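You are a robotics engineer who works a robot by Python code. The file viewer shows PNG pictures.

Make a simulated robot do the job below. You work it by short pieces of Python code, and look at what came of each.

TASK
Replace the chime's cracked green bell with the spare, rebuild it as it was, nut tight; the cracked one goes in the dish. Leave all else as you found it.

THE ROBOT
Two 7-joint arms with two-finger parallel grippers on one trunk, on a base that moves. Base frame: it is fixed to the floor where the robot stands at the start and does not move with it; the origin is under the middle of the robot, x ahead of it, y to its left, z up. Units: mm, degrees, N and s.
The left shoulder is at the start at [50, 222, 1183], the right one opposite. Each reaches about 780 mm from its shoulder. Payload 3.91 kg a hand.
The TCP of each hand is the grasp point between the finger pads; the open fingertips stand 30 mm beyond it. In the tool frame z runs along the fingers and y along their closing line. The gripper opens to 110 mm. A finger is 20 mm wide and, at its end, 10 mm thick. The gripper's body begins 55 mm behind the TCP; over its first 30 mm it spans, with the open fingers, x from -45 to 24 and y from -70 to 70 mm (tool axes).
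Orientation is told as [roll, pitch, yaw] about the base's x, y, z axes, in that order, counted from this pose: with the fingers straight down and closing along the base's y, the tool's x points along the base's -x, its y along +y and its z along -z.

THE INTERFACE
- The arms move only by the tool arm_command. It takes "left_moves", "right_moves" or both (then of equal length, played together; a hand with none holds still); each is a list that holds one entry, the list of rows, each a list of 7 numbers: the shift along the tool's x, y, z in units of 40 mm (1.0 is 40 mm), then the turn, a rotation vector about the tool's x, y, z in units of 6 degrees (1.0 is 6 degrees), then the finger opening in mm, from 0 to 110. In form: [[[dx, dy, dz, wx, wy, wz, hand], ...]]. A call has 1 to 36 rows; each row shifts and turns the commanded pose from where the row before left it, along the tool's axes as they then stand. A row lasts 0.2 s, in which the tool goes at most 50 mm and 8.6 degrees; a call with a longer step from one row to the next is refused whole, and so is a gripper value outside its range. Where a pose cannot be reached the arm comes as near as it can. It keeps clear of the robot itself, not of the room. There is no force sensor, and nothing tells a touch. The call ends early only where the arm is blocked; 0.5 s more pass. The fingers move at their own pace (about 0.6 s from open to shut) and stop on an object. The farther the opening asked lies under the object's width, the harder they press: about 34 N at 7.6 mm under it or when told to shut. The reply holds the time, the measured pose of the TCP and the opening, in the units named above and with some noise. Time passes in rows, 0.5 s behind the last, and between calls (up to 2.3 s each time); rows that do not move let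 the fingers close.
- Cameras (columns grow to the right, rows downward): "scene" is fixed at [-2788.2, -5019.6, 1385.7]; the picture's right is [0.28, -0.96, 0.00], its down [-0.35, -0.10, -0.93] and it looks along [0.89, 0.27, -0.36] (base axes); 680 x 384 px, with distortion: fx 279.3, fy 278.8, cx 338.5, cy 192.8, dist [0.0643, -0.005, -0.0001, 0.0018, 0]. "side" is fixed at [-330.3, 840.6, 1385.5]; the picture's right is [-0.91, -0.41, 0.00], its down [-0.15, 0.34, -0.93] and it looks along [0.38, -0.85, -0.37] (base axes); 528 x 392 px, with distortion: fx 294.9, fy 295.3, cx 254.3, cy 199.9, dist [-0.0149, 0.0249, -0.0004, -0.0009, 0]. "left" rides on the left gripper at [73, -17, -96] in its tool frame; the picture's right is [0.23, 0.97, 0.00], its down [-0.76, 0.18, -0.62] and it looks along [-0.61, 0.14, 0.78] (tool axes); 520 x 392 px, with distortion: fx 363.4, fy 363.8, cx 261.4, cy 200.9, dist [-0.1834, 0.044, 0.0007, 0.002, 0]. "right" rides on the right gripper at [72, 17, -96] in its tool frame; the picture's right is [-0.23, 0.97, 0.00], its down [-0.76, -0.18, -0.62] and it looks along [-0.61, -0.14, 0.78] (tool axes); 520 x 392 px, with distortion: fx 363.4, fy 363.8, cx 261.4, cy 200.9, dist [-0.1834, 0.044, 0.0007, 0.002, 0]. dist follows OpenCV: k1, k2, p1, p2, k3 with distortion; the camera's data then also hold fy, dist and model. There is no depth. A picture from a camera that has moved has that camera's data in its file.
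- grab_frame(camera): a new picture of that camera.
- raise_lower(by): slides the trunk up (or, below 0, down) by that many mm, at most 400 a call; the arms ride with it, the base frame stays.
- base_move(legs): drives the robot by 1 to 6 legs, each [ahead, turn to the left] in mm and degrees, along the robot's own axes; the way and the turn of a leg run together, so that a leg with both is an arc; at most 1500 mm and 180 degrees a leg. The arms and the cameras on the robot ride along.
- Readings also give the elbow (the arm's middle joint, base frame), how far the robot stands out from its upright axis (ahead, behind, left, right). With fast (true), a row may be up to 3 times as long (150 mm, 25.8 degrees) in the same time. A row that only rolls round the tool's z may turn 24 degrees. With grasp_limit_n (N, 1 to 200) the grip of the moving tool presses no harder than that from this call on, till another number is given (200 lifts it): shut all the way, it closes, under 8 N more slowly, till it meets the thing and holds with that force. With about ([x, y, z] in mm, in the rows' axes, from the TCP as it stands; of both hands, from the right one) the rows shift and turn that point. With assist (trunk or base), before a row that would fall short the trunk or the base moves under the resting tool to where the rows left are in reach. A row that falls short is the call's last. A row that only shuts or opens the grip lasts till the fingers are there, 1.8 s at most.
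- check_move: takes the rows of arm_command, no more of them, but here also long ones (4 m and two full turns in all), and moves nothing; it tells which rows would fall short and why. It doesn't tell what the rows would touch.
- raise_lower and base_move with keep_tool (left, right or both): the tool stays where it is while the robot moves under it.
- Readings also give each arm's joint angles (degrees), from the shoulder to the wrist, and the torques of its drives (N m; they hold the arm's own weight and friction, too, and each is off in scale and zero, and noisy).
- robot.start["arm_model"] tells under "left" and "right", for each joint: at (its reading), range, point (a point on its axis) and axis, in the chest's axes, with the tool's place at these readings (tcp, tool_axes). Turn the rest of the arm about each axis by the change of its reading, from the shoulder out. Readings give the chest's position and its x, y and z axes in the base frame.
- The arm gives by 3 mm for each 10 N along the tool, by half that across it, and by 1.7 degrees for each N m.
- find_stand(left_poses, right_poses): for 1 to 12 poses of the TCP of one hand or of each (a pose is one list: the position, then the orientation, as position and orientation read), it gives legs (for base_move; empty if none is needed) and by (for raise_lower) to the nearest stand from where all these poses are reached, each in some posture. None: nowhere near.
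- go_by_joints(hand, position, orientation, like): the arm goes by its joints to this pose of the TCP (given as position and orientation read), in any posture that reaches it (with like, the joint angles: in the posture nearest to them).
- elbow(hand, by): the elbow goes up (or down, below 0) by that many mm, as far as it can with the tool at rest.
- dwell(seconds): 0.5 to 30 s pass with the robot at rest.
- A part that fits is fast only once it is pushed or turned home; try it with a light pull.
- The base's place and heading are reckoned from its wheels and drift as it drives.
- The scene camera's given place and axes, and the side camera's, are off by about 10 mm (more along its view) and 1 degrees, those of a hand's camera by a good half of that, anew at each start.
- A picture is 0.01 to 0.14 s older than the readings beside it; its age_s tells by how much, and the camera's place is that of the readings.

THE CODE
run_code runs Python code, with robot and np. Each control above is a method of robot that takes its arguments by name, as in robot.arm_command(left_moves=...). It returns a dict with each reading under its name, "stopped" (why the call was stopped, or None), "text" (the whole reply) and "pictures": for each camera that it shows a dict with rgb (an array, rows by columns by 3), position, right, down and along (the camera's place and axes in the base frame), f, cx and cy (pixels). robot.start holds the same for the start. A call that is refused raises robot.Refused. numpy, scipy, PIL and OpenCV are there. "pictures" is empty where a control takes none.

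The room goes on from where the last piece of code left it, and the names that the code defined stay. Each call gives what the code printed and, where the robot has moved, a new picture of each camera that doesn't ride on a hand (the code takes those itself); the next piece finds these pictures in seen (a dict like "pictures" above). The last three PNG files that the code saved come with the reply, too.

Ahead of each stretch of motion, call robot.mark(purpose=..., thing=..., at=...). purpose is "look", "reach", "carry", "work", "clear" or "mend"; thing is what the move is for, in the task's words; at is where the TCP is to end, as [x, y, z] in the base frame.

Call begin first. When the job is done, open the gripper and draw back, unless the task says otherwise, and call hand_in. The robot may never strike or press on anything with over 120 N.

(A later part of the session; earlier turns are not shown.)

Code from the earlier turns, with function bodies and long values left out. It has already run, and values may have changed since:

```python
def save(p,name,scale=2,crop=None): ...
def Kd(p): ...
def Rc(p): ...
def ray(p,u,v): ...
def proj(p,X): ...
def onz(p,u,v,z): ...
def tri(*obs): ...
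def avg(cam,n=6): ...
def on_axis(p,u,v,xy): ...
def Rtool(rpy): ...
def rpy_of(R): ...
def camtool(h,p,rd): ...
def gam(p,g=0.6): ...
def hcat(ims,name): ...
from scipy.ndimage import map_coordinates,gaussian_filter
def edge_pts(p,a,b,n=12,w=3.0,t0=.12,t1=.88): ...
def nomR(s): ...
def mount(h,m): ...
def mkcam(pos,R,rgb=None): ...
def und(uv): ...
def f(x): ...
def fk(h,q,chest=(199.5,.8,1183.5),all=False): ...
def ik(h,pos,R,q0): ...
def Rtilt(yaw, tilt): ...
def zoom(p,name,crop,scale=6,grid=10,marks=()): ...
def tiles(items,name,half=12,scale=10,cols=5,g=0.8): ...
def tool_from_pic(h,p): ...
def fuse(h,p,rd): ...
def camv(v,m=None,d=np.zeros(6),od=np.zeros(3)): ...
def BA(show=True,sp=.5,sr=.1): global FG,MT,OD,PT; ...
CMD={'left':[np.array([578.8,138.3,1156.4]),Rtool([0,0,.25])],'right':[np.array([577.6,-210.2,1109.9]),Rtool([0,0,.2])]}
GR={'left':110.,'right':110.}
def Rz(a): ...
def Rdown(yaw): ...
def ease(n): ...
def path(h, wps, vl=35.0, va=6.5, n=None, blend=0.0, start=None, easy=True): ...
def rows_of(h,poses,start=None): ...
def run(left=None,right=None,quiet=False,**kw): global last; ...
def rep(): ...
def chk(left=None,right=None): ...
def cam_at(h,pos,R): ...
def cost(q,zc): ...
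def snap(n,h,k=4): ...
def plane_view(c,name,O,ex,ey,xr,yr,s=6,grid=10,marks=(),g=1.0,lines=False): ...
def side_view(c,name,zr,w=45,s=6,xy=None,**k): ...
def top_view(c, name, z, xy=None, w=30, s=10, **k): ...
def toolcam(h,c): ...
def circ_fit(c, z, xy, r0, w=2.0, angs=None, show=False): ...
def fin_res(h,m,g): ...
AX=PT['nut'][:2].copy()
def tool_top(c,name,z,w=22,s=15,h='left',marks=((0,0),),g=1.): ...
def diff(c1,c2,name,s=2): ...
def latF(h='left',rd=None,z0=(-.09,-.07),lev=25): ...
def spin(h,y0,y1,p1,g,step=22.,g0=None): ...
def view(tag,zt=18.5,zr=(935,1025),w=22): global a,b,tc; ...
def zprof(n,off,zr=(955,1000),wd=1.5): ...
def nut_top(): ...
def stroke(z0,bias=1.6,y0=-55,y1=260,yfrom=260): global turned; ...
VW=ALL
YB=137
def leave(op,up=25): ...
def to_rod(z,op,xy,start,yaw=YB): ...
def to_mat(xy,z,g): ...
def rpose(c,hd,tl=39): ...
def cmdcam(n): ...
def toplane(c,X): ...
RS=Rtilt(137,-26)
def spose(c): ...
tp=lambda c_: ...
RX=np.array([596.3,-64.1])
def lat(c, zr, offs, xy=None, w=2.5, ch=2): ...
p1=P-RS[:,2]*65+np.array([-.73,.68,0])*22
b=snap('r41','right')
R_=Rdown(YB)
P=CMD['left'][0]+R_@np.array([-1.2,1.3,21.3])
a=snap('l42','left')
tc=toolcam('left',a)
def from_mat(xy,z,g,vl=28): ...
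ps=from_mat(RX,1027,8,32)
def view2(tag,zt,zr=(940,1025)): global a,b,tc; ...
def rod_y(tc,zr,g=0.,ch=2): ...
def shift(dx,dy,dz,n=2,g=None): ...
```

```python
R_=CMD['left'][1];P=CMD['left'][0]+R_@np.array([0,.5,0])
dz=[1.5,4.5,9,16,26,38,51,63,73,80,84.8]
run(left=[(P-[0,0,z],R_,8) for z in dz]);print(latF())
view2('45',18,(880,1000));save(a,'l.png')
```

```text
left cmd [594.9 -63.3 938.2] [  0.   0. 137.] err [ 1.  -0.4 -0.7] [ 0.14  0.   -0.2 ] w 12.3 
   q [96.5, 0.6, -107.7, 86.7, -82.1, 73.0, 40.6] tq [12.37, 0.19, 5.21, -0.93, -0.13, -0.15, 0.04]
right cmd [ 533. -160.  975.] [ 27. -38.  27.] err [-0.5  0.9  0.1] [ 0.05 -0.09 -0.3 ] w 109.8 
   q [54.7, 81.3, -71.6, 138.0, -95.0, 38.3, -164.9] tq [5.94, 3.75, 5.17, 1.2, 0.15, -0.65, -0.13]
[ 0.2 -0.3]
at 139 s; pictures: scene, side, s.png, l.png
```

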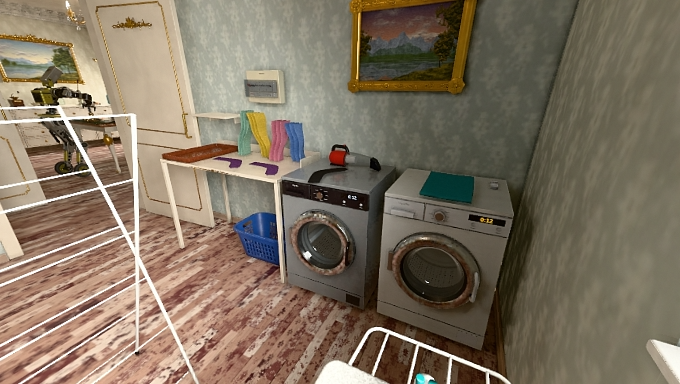

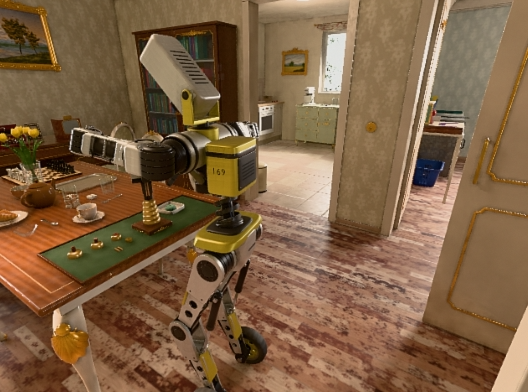

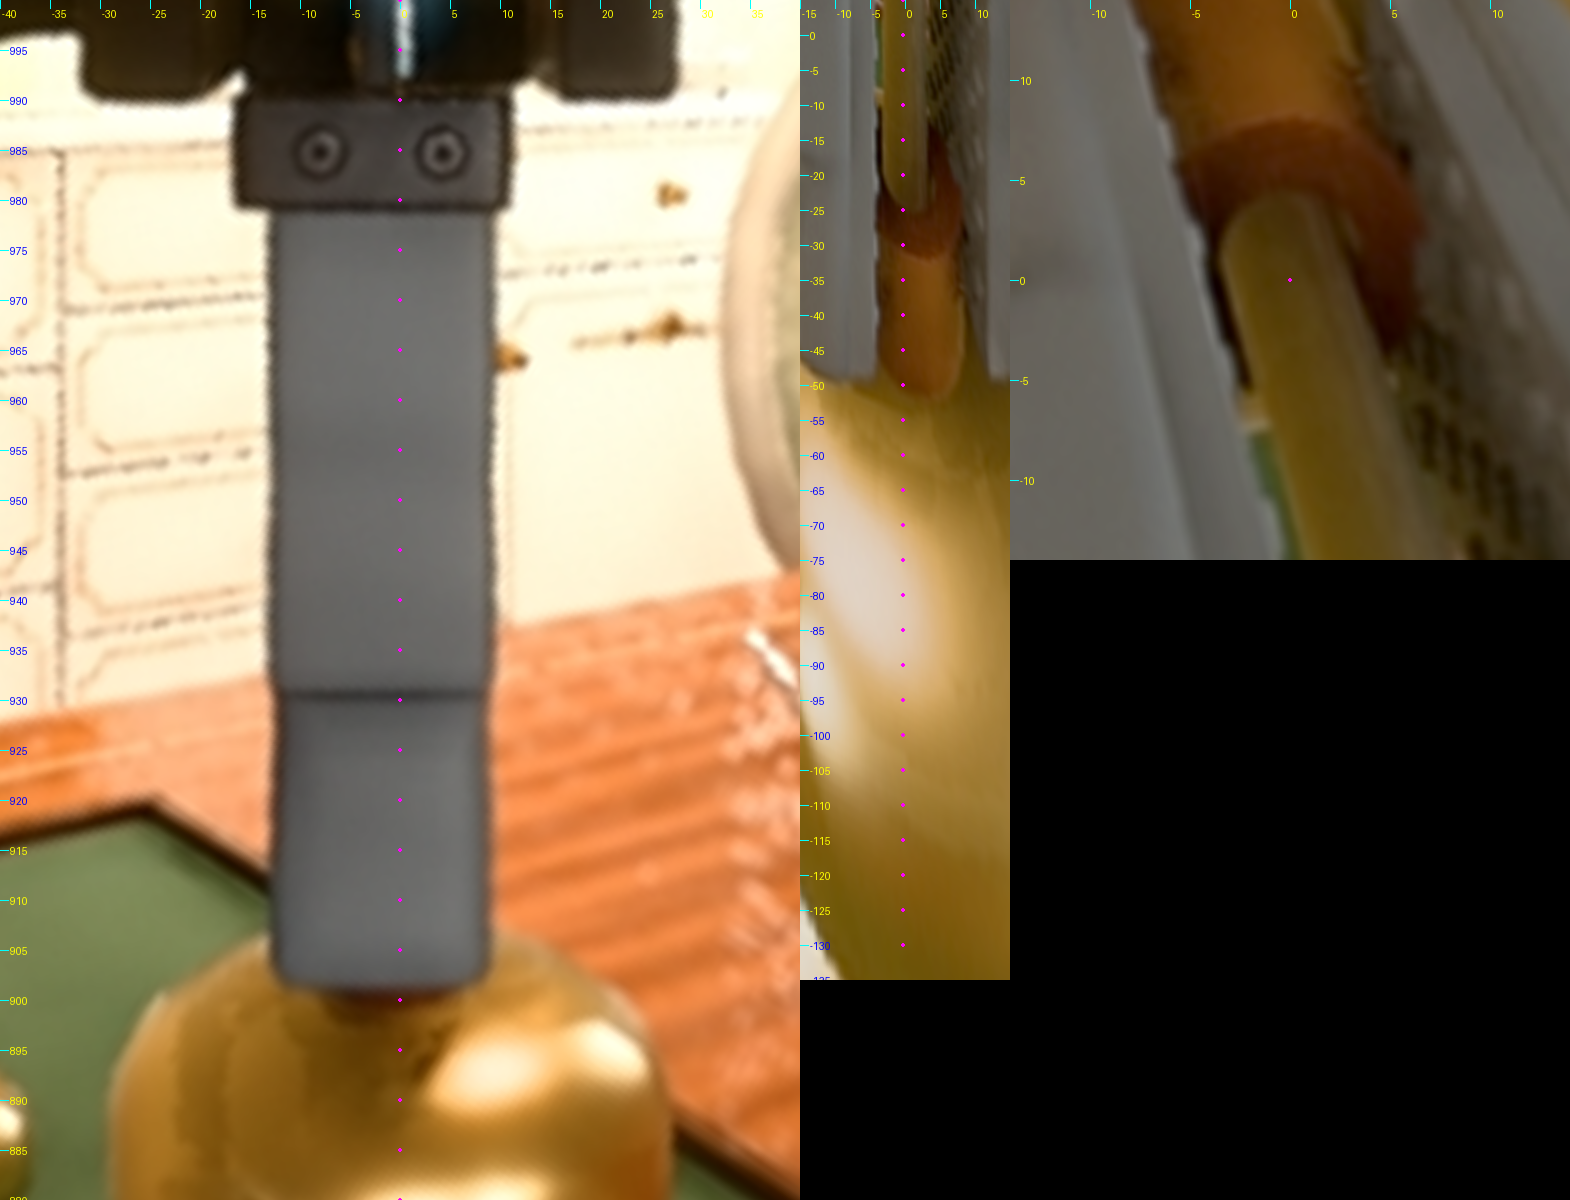

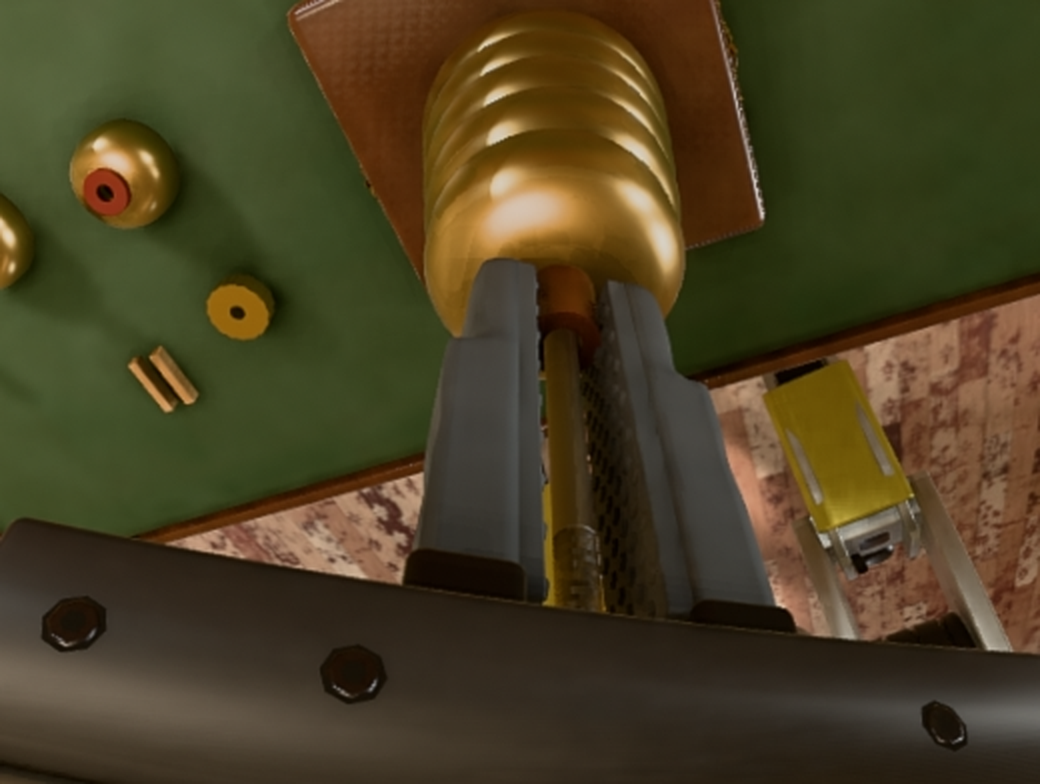

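```python
def off_rod(xy,z,op0,op,yaw=YB):
    P=CMD['left'][0].copy();R_=CMD['left'][1];ps=[(P,R_,op0-5),(P,R_,op0)];GR['left']=op0
    ps+=path('left',[([P[0],P[1],1045],R_,op0),([620,45,1035],None,op),([*xy,905],Rdown(yaw),op),([*xy,z],None,op)],blend=25,vl=34)
    return ps
robot.mark(purpose='reach',thing='the third bell',at=[701,243,800])
ps=off_rod([701,243],822,28,64);print([(q[0].round().tolist(),round(q[2])) for q in ps])
run(left=ps)
a=snap('l46','left');b=snap('r46','right');tc=toolcam('left',a);save(a,'l.png')
side_view(b,'s.png',(850,1000),45,7,grid=5,marks=[(0,z) for z in range(860,1060,5)])
def dark_center(tc,z,R=8):
    g=tc['rgb'].astype(float).sum(2);xs=np.arange(-R,R,.25);X,Y=np.meshgrid(xs,xs);q=proj(tc,np.c_[X.ravel(),Y.ravel(),np.full(X.size,z)])
    v=gaussian_filter(map_coordinates(g,[q[:,1],q[:,0]],order=1).reshape(X.shape),8);i=v.argmin();return X.ravel()[i],Y.ravel()[i]
g0=dark_center(tc,16);print(g0,circ_fit(tc,16,g0,3.4,1.5))
```

```text
[([595.0, -63.0, 938.0], 23), ([595.0, -63.0, 938.0], 28), ([595.0, -63.0, 957.0], 28), ([595.0, -63.0, 981.0], 28), ([595.0, -63.0, 1010.0], 28), ([596.0, -58.0, 1036.0], 28), ([602.0, -32.0, 1042.0], 38), ([610.0, 4.0, 1039.0], 50), ([620.0, 41.0, 1033.0], 63), ([632.0, 74.0, 1016.0], 64), ([645.0, 106.0, 995.0], 64), ([658.0, 138.0, 974.0], 64), ([671.0, 169.0, 953.0], 64), ([683.0, 199.0, 934.0], 64), ([694.0, 226.0, 915.0], 64), ([700.0, 241.0, 892.0], 64), ([701.0, 243.0, 865.0], 64), ([701.0, 243.0, 841.0], 64), ([701.0, 243.0, 822.0], 64)]
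left cmd [701. 243. 822.] [  0.   0. 137.] err [ 0.1 -1.8 -1. ] [-0.06 -0.21  0.2 ] w 63.6 
   q [84.2, 37.4, -114.5, 77.3, -88.4, 61.5, -2.5] tq [13.82, 0.52, 4.81, -0.49, -0.18, -0.09, 0.03]
right cmd [ 533. -160.  975.] [ 27. -38.  27.] err [-0.5  1.   0.1] [ 0.05 -0.09 -0.3 ] w 109.8 
   q [54.9, 81.4, -71.5, 138.1, -94.8, 38.4, -164.9] tq [6.0, 3.56, 5.01, 1.35, 0.15, -0.68, -0.14]
(np.float64(-1.5), np.float64(-2.5)) (array([-1.43, -2.16]), np.float64(3.48), 72, 0.06)
at 143 s; pictures: scene, side, l.png, s.png
```

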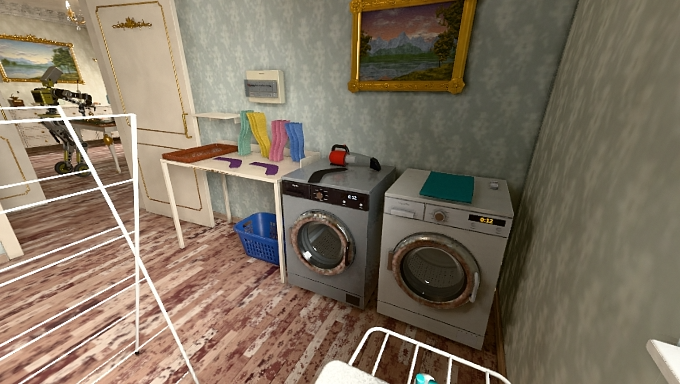

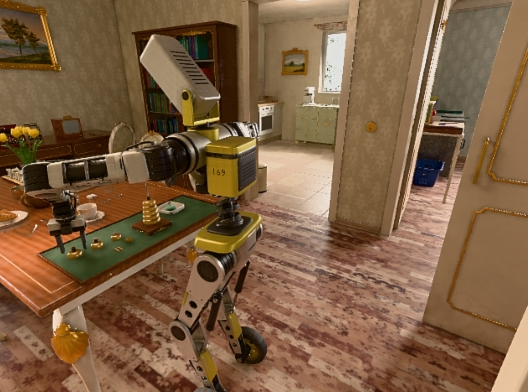

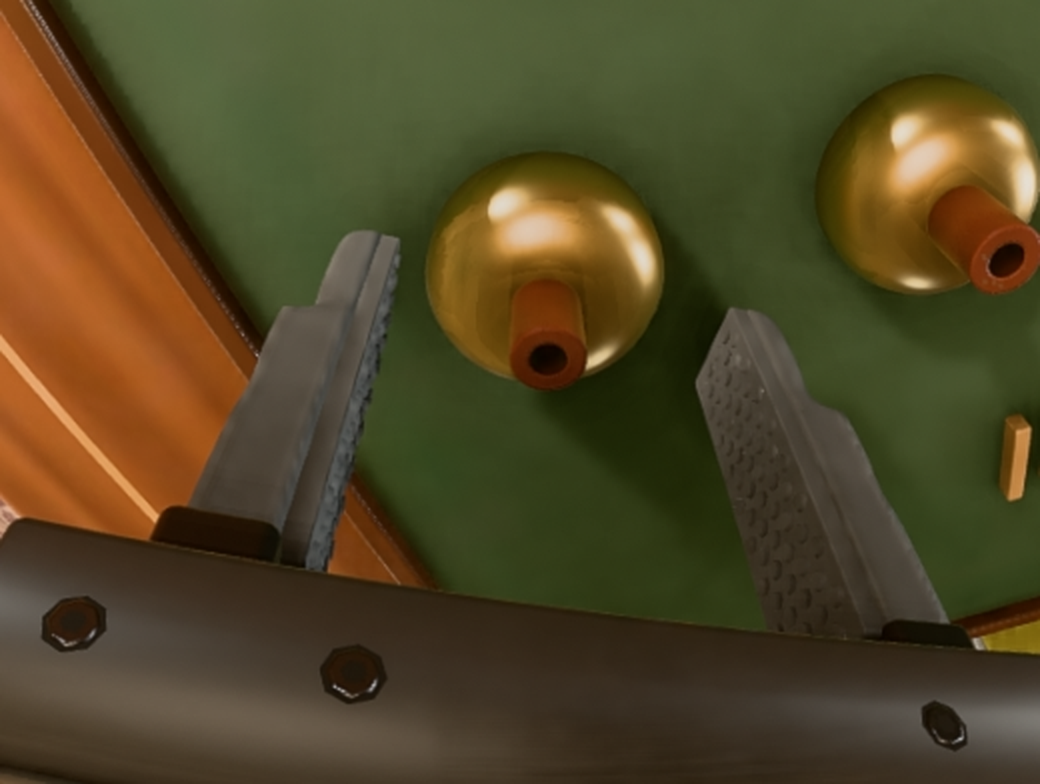

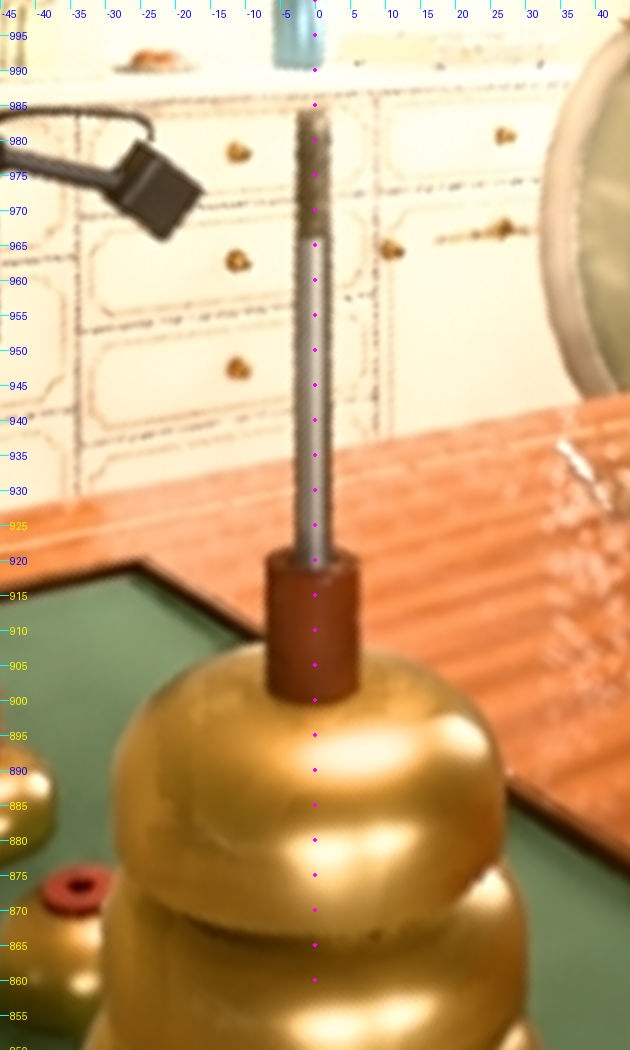

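```python
R_=Rdown(YB);P=CMD['left'][0]+R_@np.array([-.9,-1.7,20.8])
ps=path('left',[(P,None,60)],n=3)
run(left=ps,quiet=True)
a=snap('l47','left');tc=toolcam('left',a);g0=dark_center(tc,-5);m=circ_fit(tc,-5,g0,3.4,1.5);print(m)
P=P+R_@np.array([0,np.clip(m[0][1]+.5,-1.5,1.5)*.8,0])
run(left=[(P,R_,55),(P,R_,52),(P,R_,49),(P,R_,44),(P,R_,44)],quiet=True);print(last['left_width'],latF())
a=snap('l48','left');tc=toolcam('left',a);print(circ_fit(tc,-5,dark_center(tc,-5),3.4,1.5))
hcat([zoom(VW[n]['p'],None,(205,85,355,245),5,10) for n in('l27','l48')],'l.png')
```

```text
(array([0.99, 1.23]), np.float64(3.4), 72, 0.02)
50.2 [-0.5  0.2]
(array([ 0.52, -0.17]), np.float64(3.41), 72, 0.02)
at 146 s; pictures: scene, side, l.png
```

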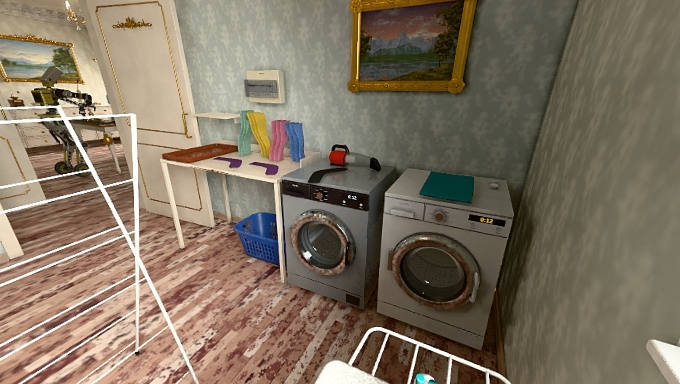

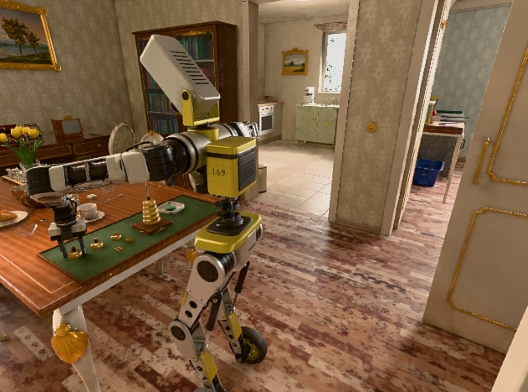

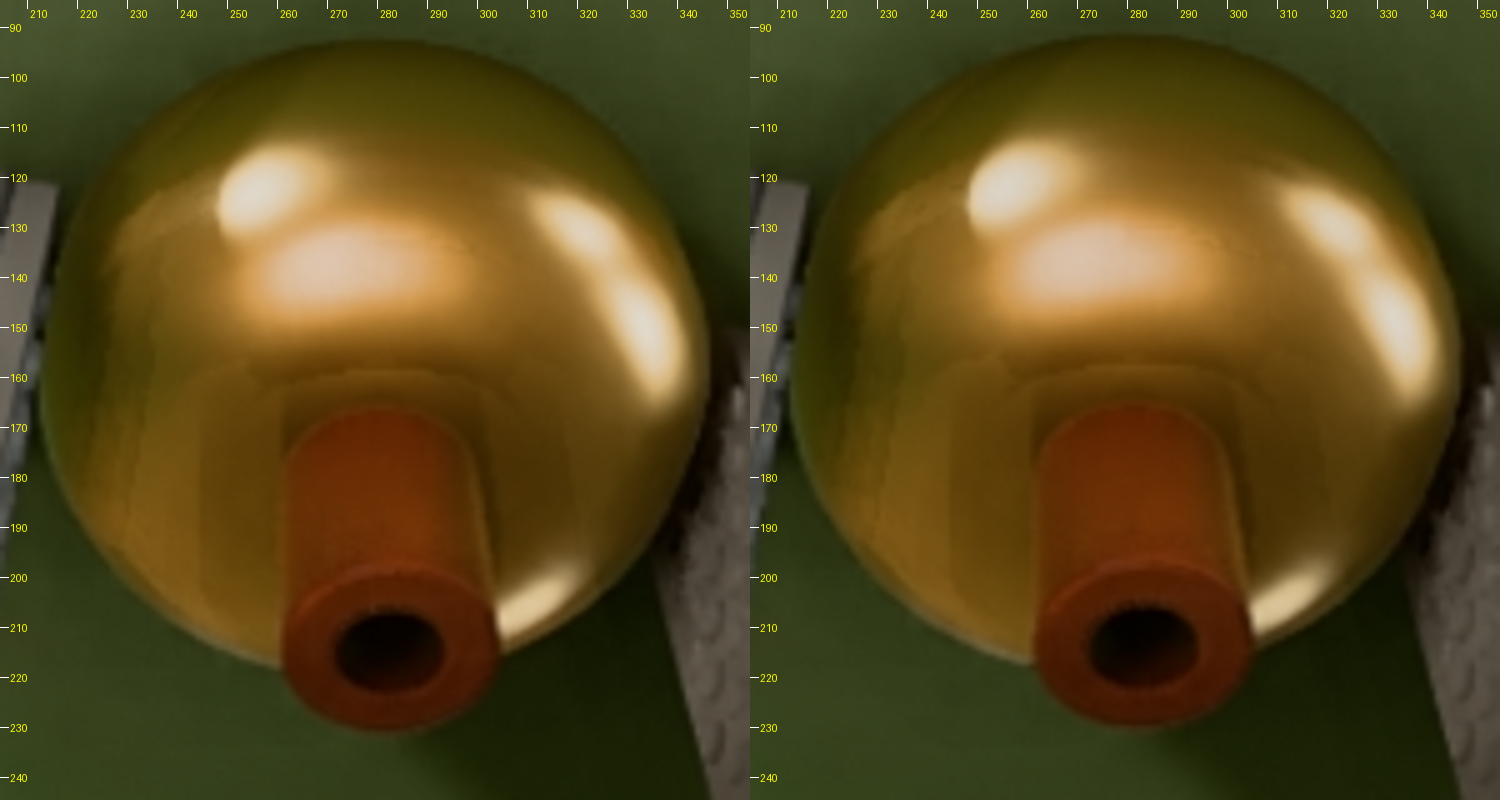

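```python
robot.mark(purpose='carry',thing='the third bell with its sleeve',at=[596,-64,936])
RX=np.array([595.9,-63.7])
run(left=from_mat(RX,1026,44,26))
def spare_arc(tc,z,r=28,g=(0,0)):
    return circ_fit(tc,z,g,r,2,angs=np.r_[-95:60:4])
def view3(tag,zt,zr=(940,1025),zl=104):
    global a,b,tc
    a=snap('l'+tag,'left');b=snap('r'+tag,'right');tc=toolcam('left',a)
    hcat([side_view(b,None,zr,35,9,grid=5,marks=[(0,z) for z in range(860,1060,5)]),tool_top(a,None,zl,w=40,s=7,g=.7),tool_top(a,None,zt,w=12,s=16,g=.7)],'s.png')
view3('49',-5,zl=1026-921.)
print(lat(b,(945,960),(-2.5,2.5),w=1.5),lat(b,(995,1001),(-25.4,25.4),w=3),circ_fit(tc,-5,(.5,-.2),3.4,1.2))
print(circ_fit(tc,1026-903,(0,0),6.8,2,angs=np.r_[-100:70:5]),spare_arc(tc,1026-882.5))
```

```text
left cmd [ 595.9  -63.7 1026. ] [  0.   0. 137.] err [ 1.2 -0.1  0.2] [-0.06 -0.21 -0.2 ] w 50.2 
   q [105.6, 2.2, -101.8, 87.4, -73.9, 79.9, 38.8] tq [12.74, 0.89, 5.98, -1.51, -0.09, -0.15, -0.02]
right cmd [ 533. -160.  975.] [ 27. -38.  27.] err [-0.4  0.9  0.1] [ 0.05 -0.09 -0.3 ] w 109.8 
   q [54.5, 81.3, -71.8, 137.9, -95.3, 38.1, -165.0] tq [5.82, 4.08, 5.16, 1.28, 0.12, -0.63, -0.1]
(array([-3.1 ,  2.32]), -0.39) (array([-25.52,  22.4 ]), -1.56) (array([ 0.5 , -0.12]), np.float64(3.42), 72, 0.04)
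(array([-0.34,  2.1 ]), np.float64(7.14), 34, 0.07) (array([-1.32,  1.77]), np.float64(28.25), 36, 0.14)
at 151 s; pictures: scene, side, s.png
```

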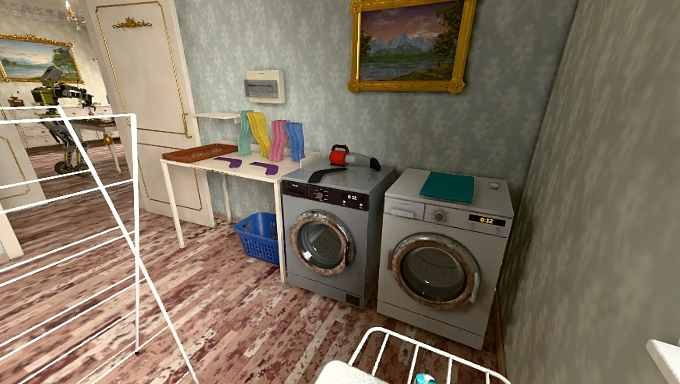

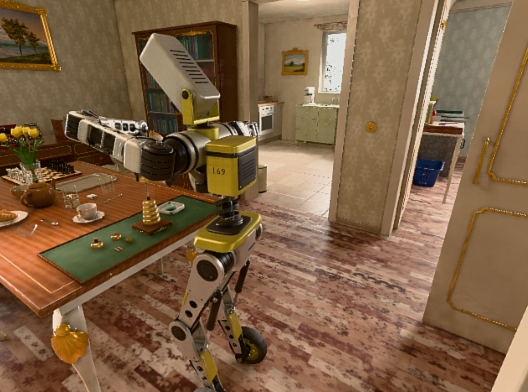

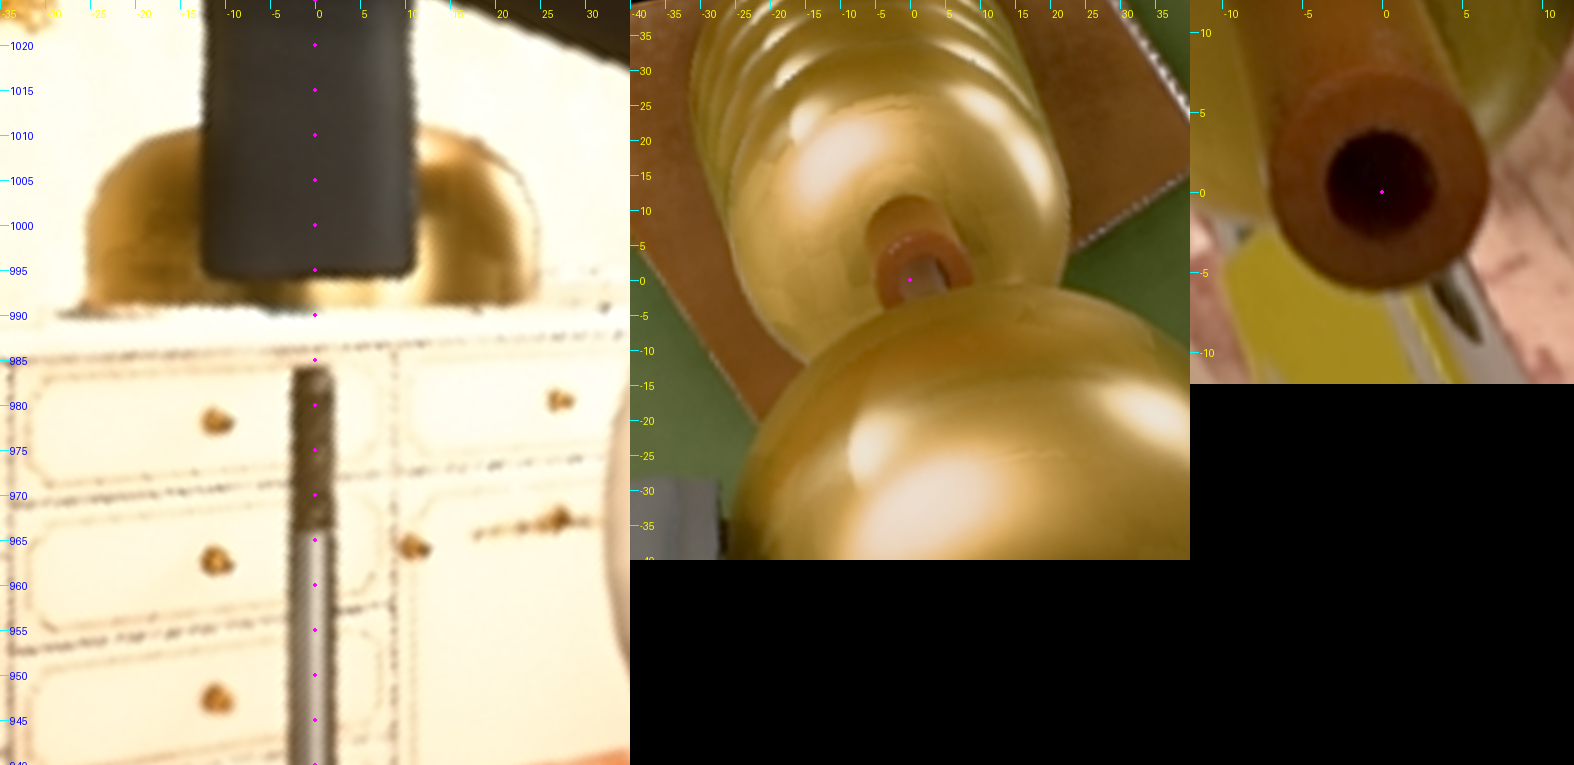

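```python
def lat(c,zr,offs,xy=None,w=2.5,ch=None):
    xy=AX if xy is None else xy
    d=np.r_[xy-c['position'][:2],0];d/=np.linalg.norm(d);ex=np.cross(d,[0,0,1.]);out=[]
    for o in offs:
        s=np.arange(o-w,o+w,.02);g=0
        for z in np.linspace(*zr,12):
            q=proj(c,np.r_[xy,z]+s[:,None]*ex);g=g+map_coordinates(c['rgb'][...,2].astype(float),[q[:,1],q[:,0]],order=3)
        gr=gaussian_filter(np.gradient(g),5)*np.sign(o-np.mean(offs))  # dark inside, bright outside
        pk=[k for k in range(1,len(s)-1) if gr[k]>=gr[k-1] and gr[k]>gr[k+1] and gr[k]>.3*gr.max()]
        out.append(s[pk[-1] if o>np.mean(offs) else pk[0]] if pk else np.nan)
    return np.round(out,2),round(float(np.mean(out)),2)
print(lat(b,(994,1000),(-25.3,25.3),w=2))
arc0=spare_arc(tc,1024.4-882.5);print(arc0)
run(left=shift(-.1,1.7,21.5,n=3),quiet=True)
view3('50',-5,zl=1003-882.5)
print(lat(b,(945,960),(-2.5,2.5),w=1.5),lat(b,(973,979),(-25.3,25.3),w=2),circ_fit(tc,-5,(.5,-.2),3.4,1.2))
print(spare_arc(tc,1003-882.5))
```

```text
(array([-25.52,  25.02]), -0.25)
(array([-0.55,  1.47]), np.float64(27.83), 36, 0.11)
(array([-3.06,  2.34]), -0.36) (array([-25.94,  24.96]), -0.49) (array([ 0.48, -0.15]), np.float64(3.37), 72, 0.08)
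(array([-0.54, -0.91]), np.float64(27.99), 37, 0.1)
at 152 s; pictures: scene, side, s.png
```

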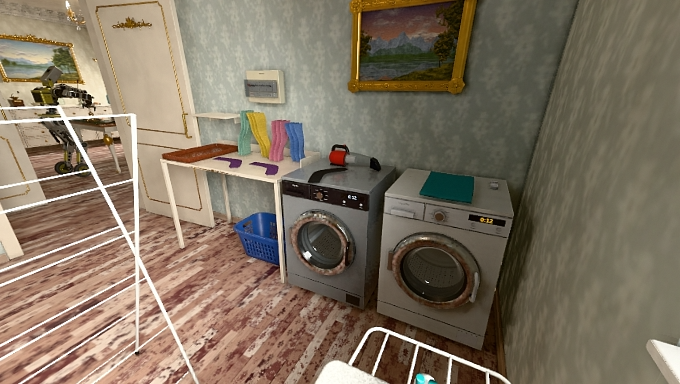

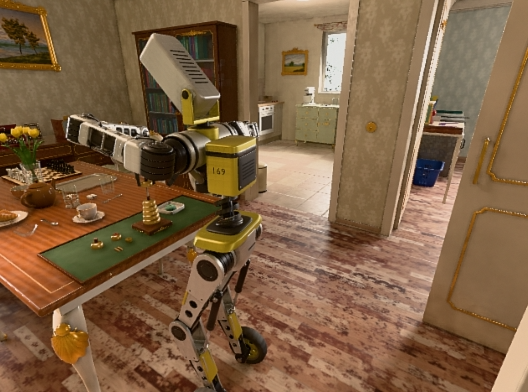

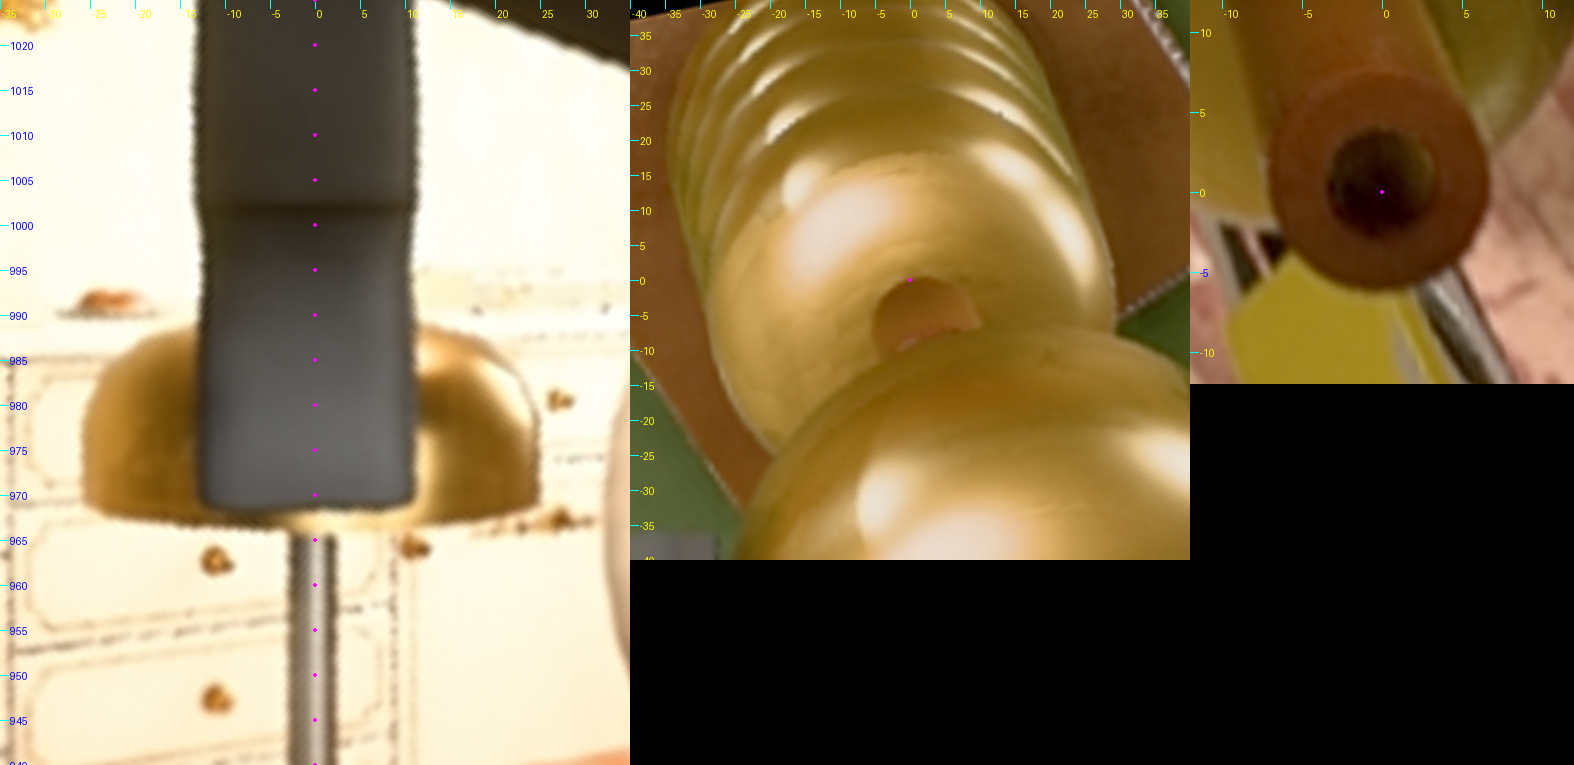

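```python
run(left=shift(.1,-.2,8,n=3));print(latF())
view3('51',-5,zl=995-882.5)
print(lat(b,(945,955),(-2.5,2.5),w=1.5),lat(b,(965,971),(-25.3,25.3),w=2),circ_fit(tc,-5,(.5,-.2),3.4,1.2))
```

```text
left cmd [594.9 -64.8 996.5] [  0.   0. 137.] err [-0.6 -0.2 -1.1] [-0.06 -0.21 -0.2 ] w 50.2 
   q [102.9, 1.5, -104.0, 87.7, -76.5, 77.1, 39.7] tq [12.57, 0.54, 5.72, -1.78, -0.02, -0.12, 0.03]
right cmd [ 533. -160.  975.] [ 27. -38.  27.] err [-0.4  1.   0.1] [ 0.05 -0.09 -0.3 ] w 109.8 
   q [54.5, 81.3, -71.8, 137.9, -95.3, 38.1, -165.0] tq [6.12, 3.88, 5.04, 1.38, 0.12, -0.65, -0.11]
[-0.3 -0.3]
(array([-3.08,  2.32]), -0.38) (array([-25.72,  25.24]), -0.24) (array([ 0.42, -0.11]), np.float64(3.46), 68, 0.08)
at 153 s; pictures: scene, side, s.png
```

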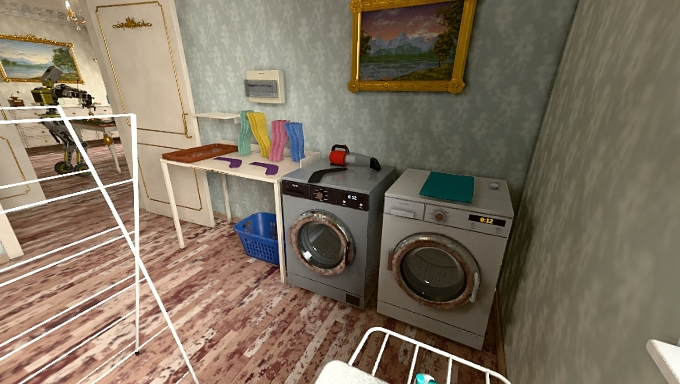

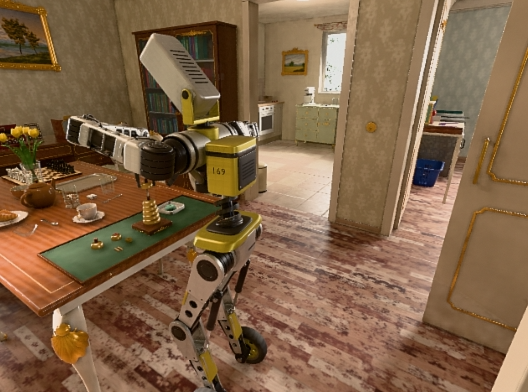

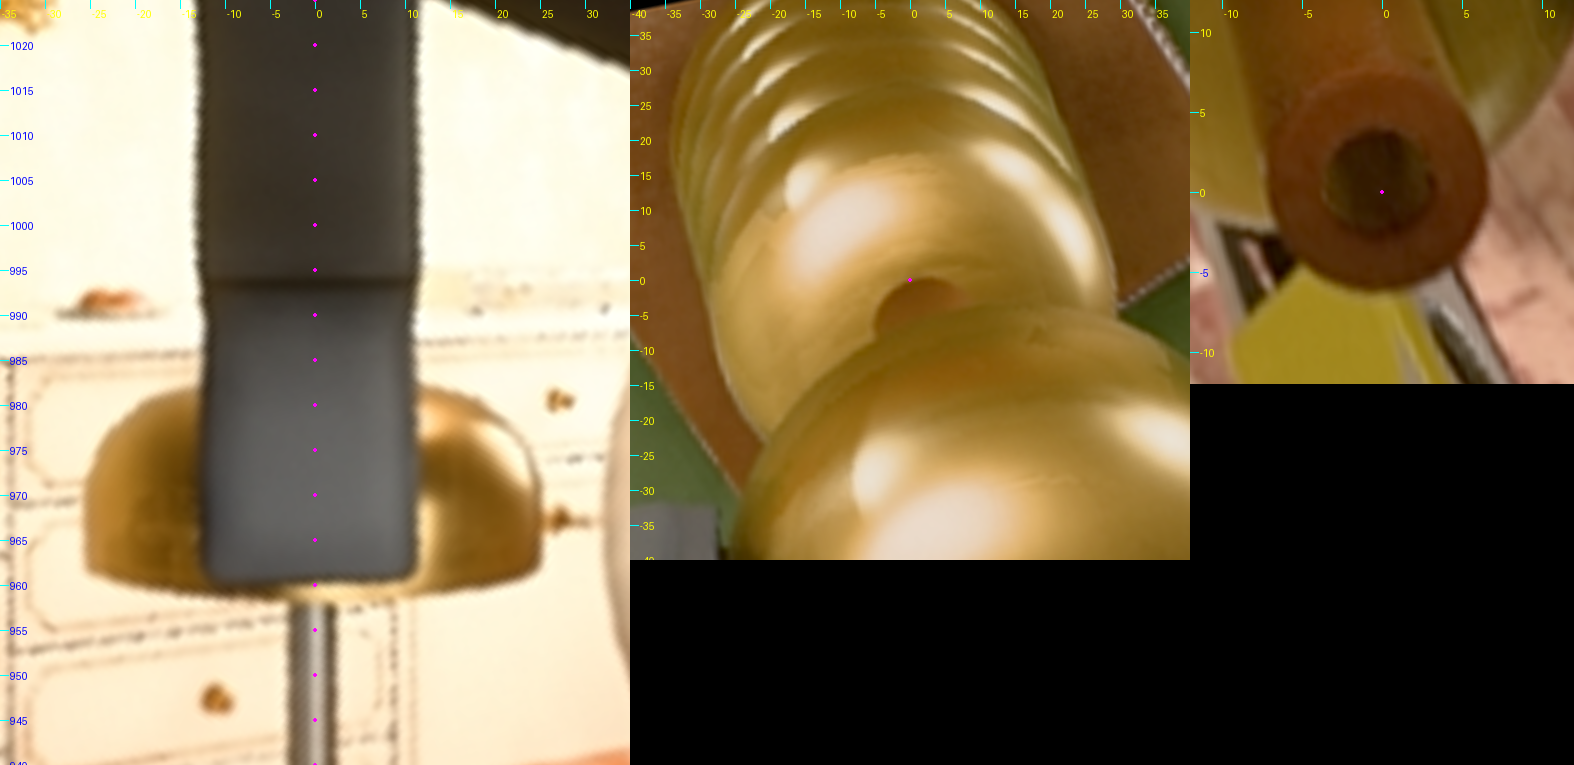

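```python
R_=CMD['left'][1];P=CMD['left'][0].copy()
dz=[4,10,18,28,39,49,56,60]
run(left=[(P-[0,0,z],R_,44) for z in dz],quiet=True);print(latF(),last['left_position'],CMD['left'][0])
a=snap('l52','left');b=snap('r52','right');i0=zoom(a,None,(180,60,380,330),3,0)
robot.mark(purpose='reach',thing='the second bell',at=[680,162,801])
ps=off_rod([680.5,162],822,62,59)
run(left=ps)
a=snap('l53','left');b=snap('r53','right');tc=toolcam('left',a);save(a,'l.png')
hcat([i0,side_view(b,None,(850,1000),45,7,grid=5,marks=[(0,z) for z in range(860,1060,5)])],'s.png')
g0=dark_center(tc,15.5);print(g0,circ_fit(tc,15.5,g0,3.4,1.5))
```

```text
[-2.7 -0.6] [595.6, -64.2, 935.0] [594.87700246 -64.79703055 936.5       ]
left cmd [680.5 162.  822. ] [  0.   0. 137.] err [-0.1 -0.6 -1.1] [ 0.   0.  -0.2] w 59.2 
   q [84.3, 29.4, -115.1, 81.9, -91.3, 61.6, 10.5] tq [13.97, 0.34, 5.16, -0.26, -0.12, -0.07, 0.07]
right cmd [ 533. -160.  975.] [ 27. -38.  27.] err [-0.5  0.9  0.1] [ 0.05 -0.09 -0.3 ] w 109.8 
   q [54.6, 81.3, -71.7, 138.0, -95.2, 38.1, -164.9] tq [5.84, 3.54, 5.1, 1.25, 0.14, -0.65, -0.14]
(np.float64(-0.5), np.float64(-0.75)) (array([-0.83, -0.36]), np.float64(3.45), 72, 0.02)
at 159 s; pictures: scene, side, l.png, s.png
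```

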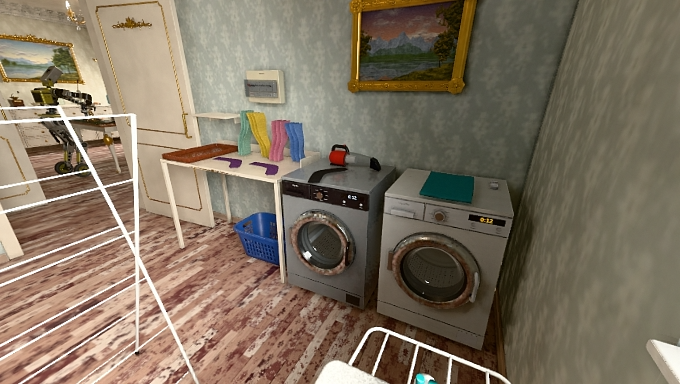

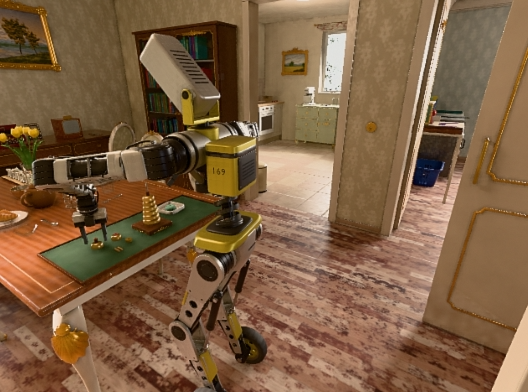

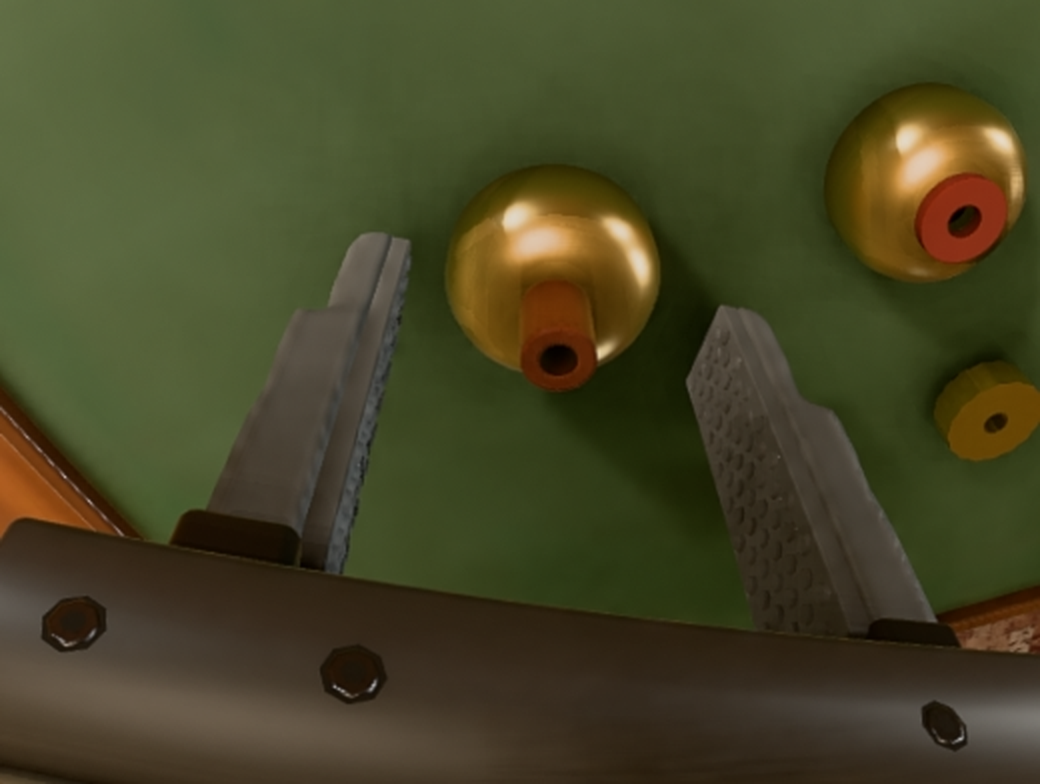

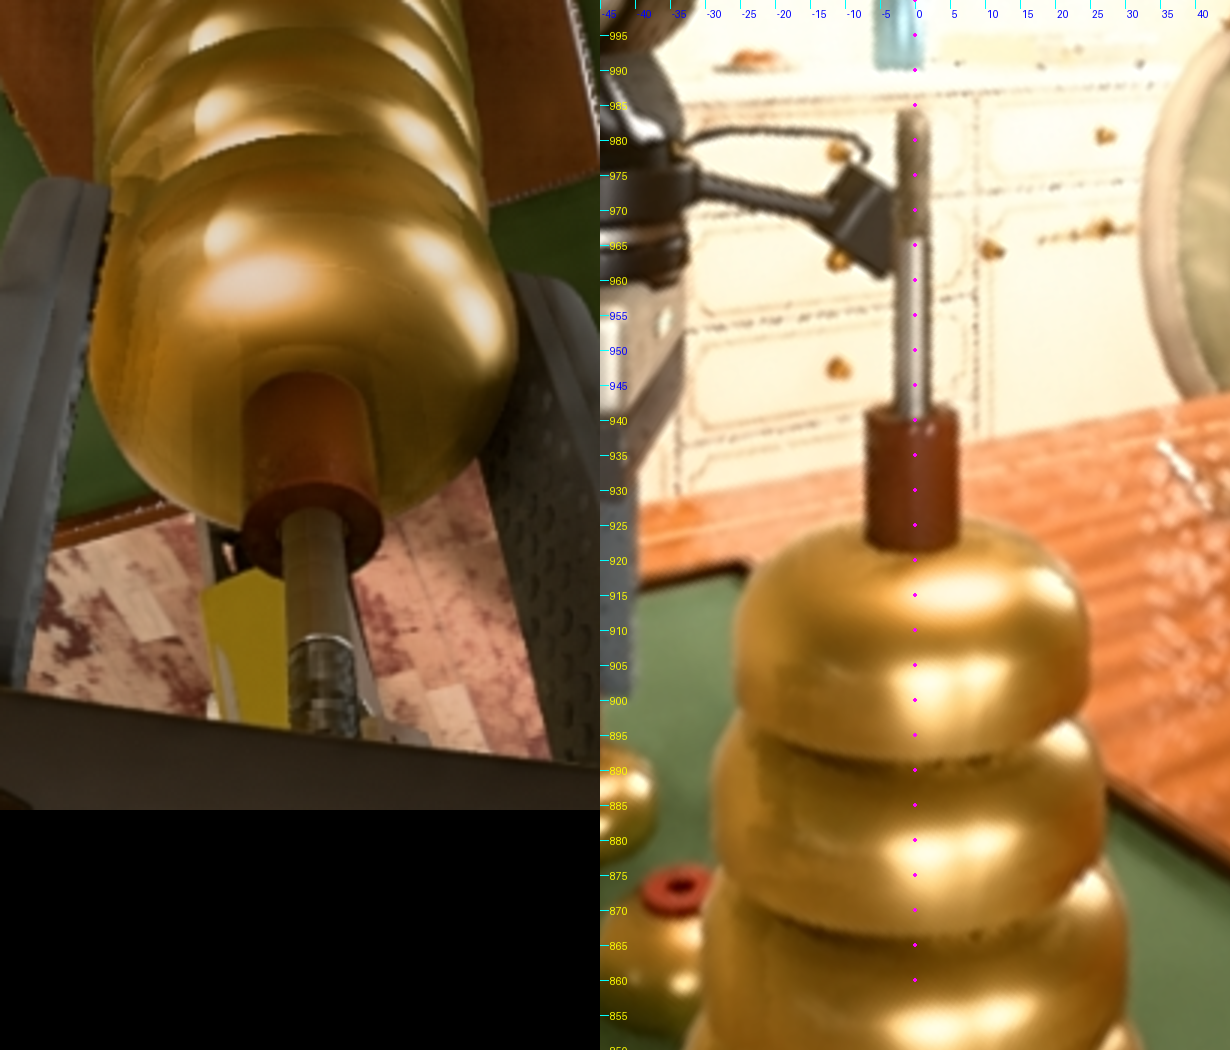

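```python
R_=Rdown(YB);P=CMD['left'][0]+R_@np.array([-.3,0,20.8])
run(left=path('left',[(P,None,55)],n=3),quiet=True)
a=snap('l54','left');tc=toolcam('left',a);g0=dark_center(tc,-5);m=circ_fit(tc,-5,g0,3.4,1.5);print(m)
if abs(m[0][1])<3:
    P=P+R_@np.array([0,np.clip(m[0][1]+.3,-1.5,1.5)*.8,0])
    run(left=[(P,R_,50),(P,R_,47),(P,R_,44),(P,R_,39),(P,R_,39)],quiet=True);print(last['left_width'],latF())
a=snap('l55','left');tc=toolcam('left',a);print(circ_fit(tc,-5,dark_center(tc,-5),3.4,1.5))
hcat([zoom(VW[n]['p'],None,(205,85,355,245),5,10) for n in('l23','l55')],'l.png')
```

```text
(array([-1.66, -1.47]), np.float64(3.41), 72, 0.02)
45.4 [-0.2 -0.1]
(array([-0.53, -0.2 ]), np.float64(3.41), 72, 0.02)
at 161 s; pictures: scene, side, l.png
```

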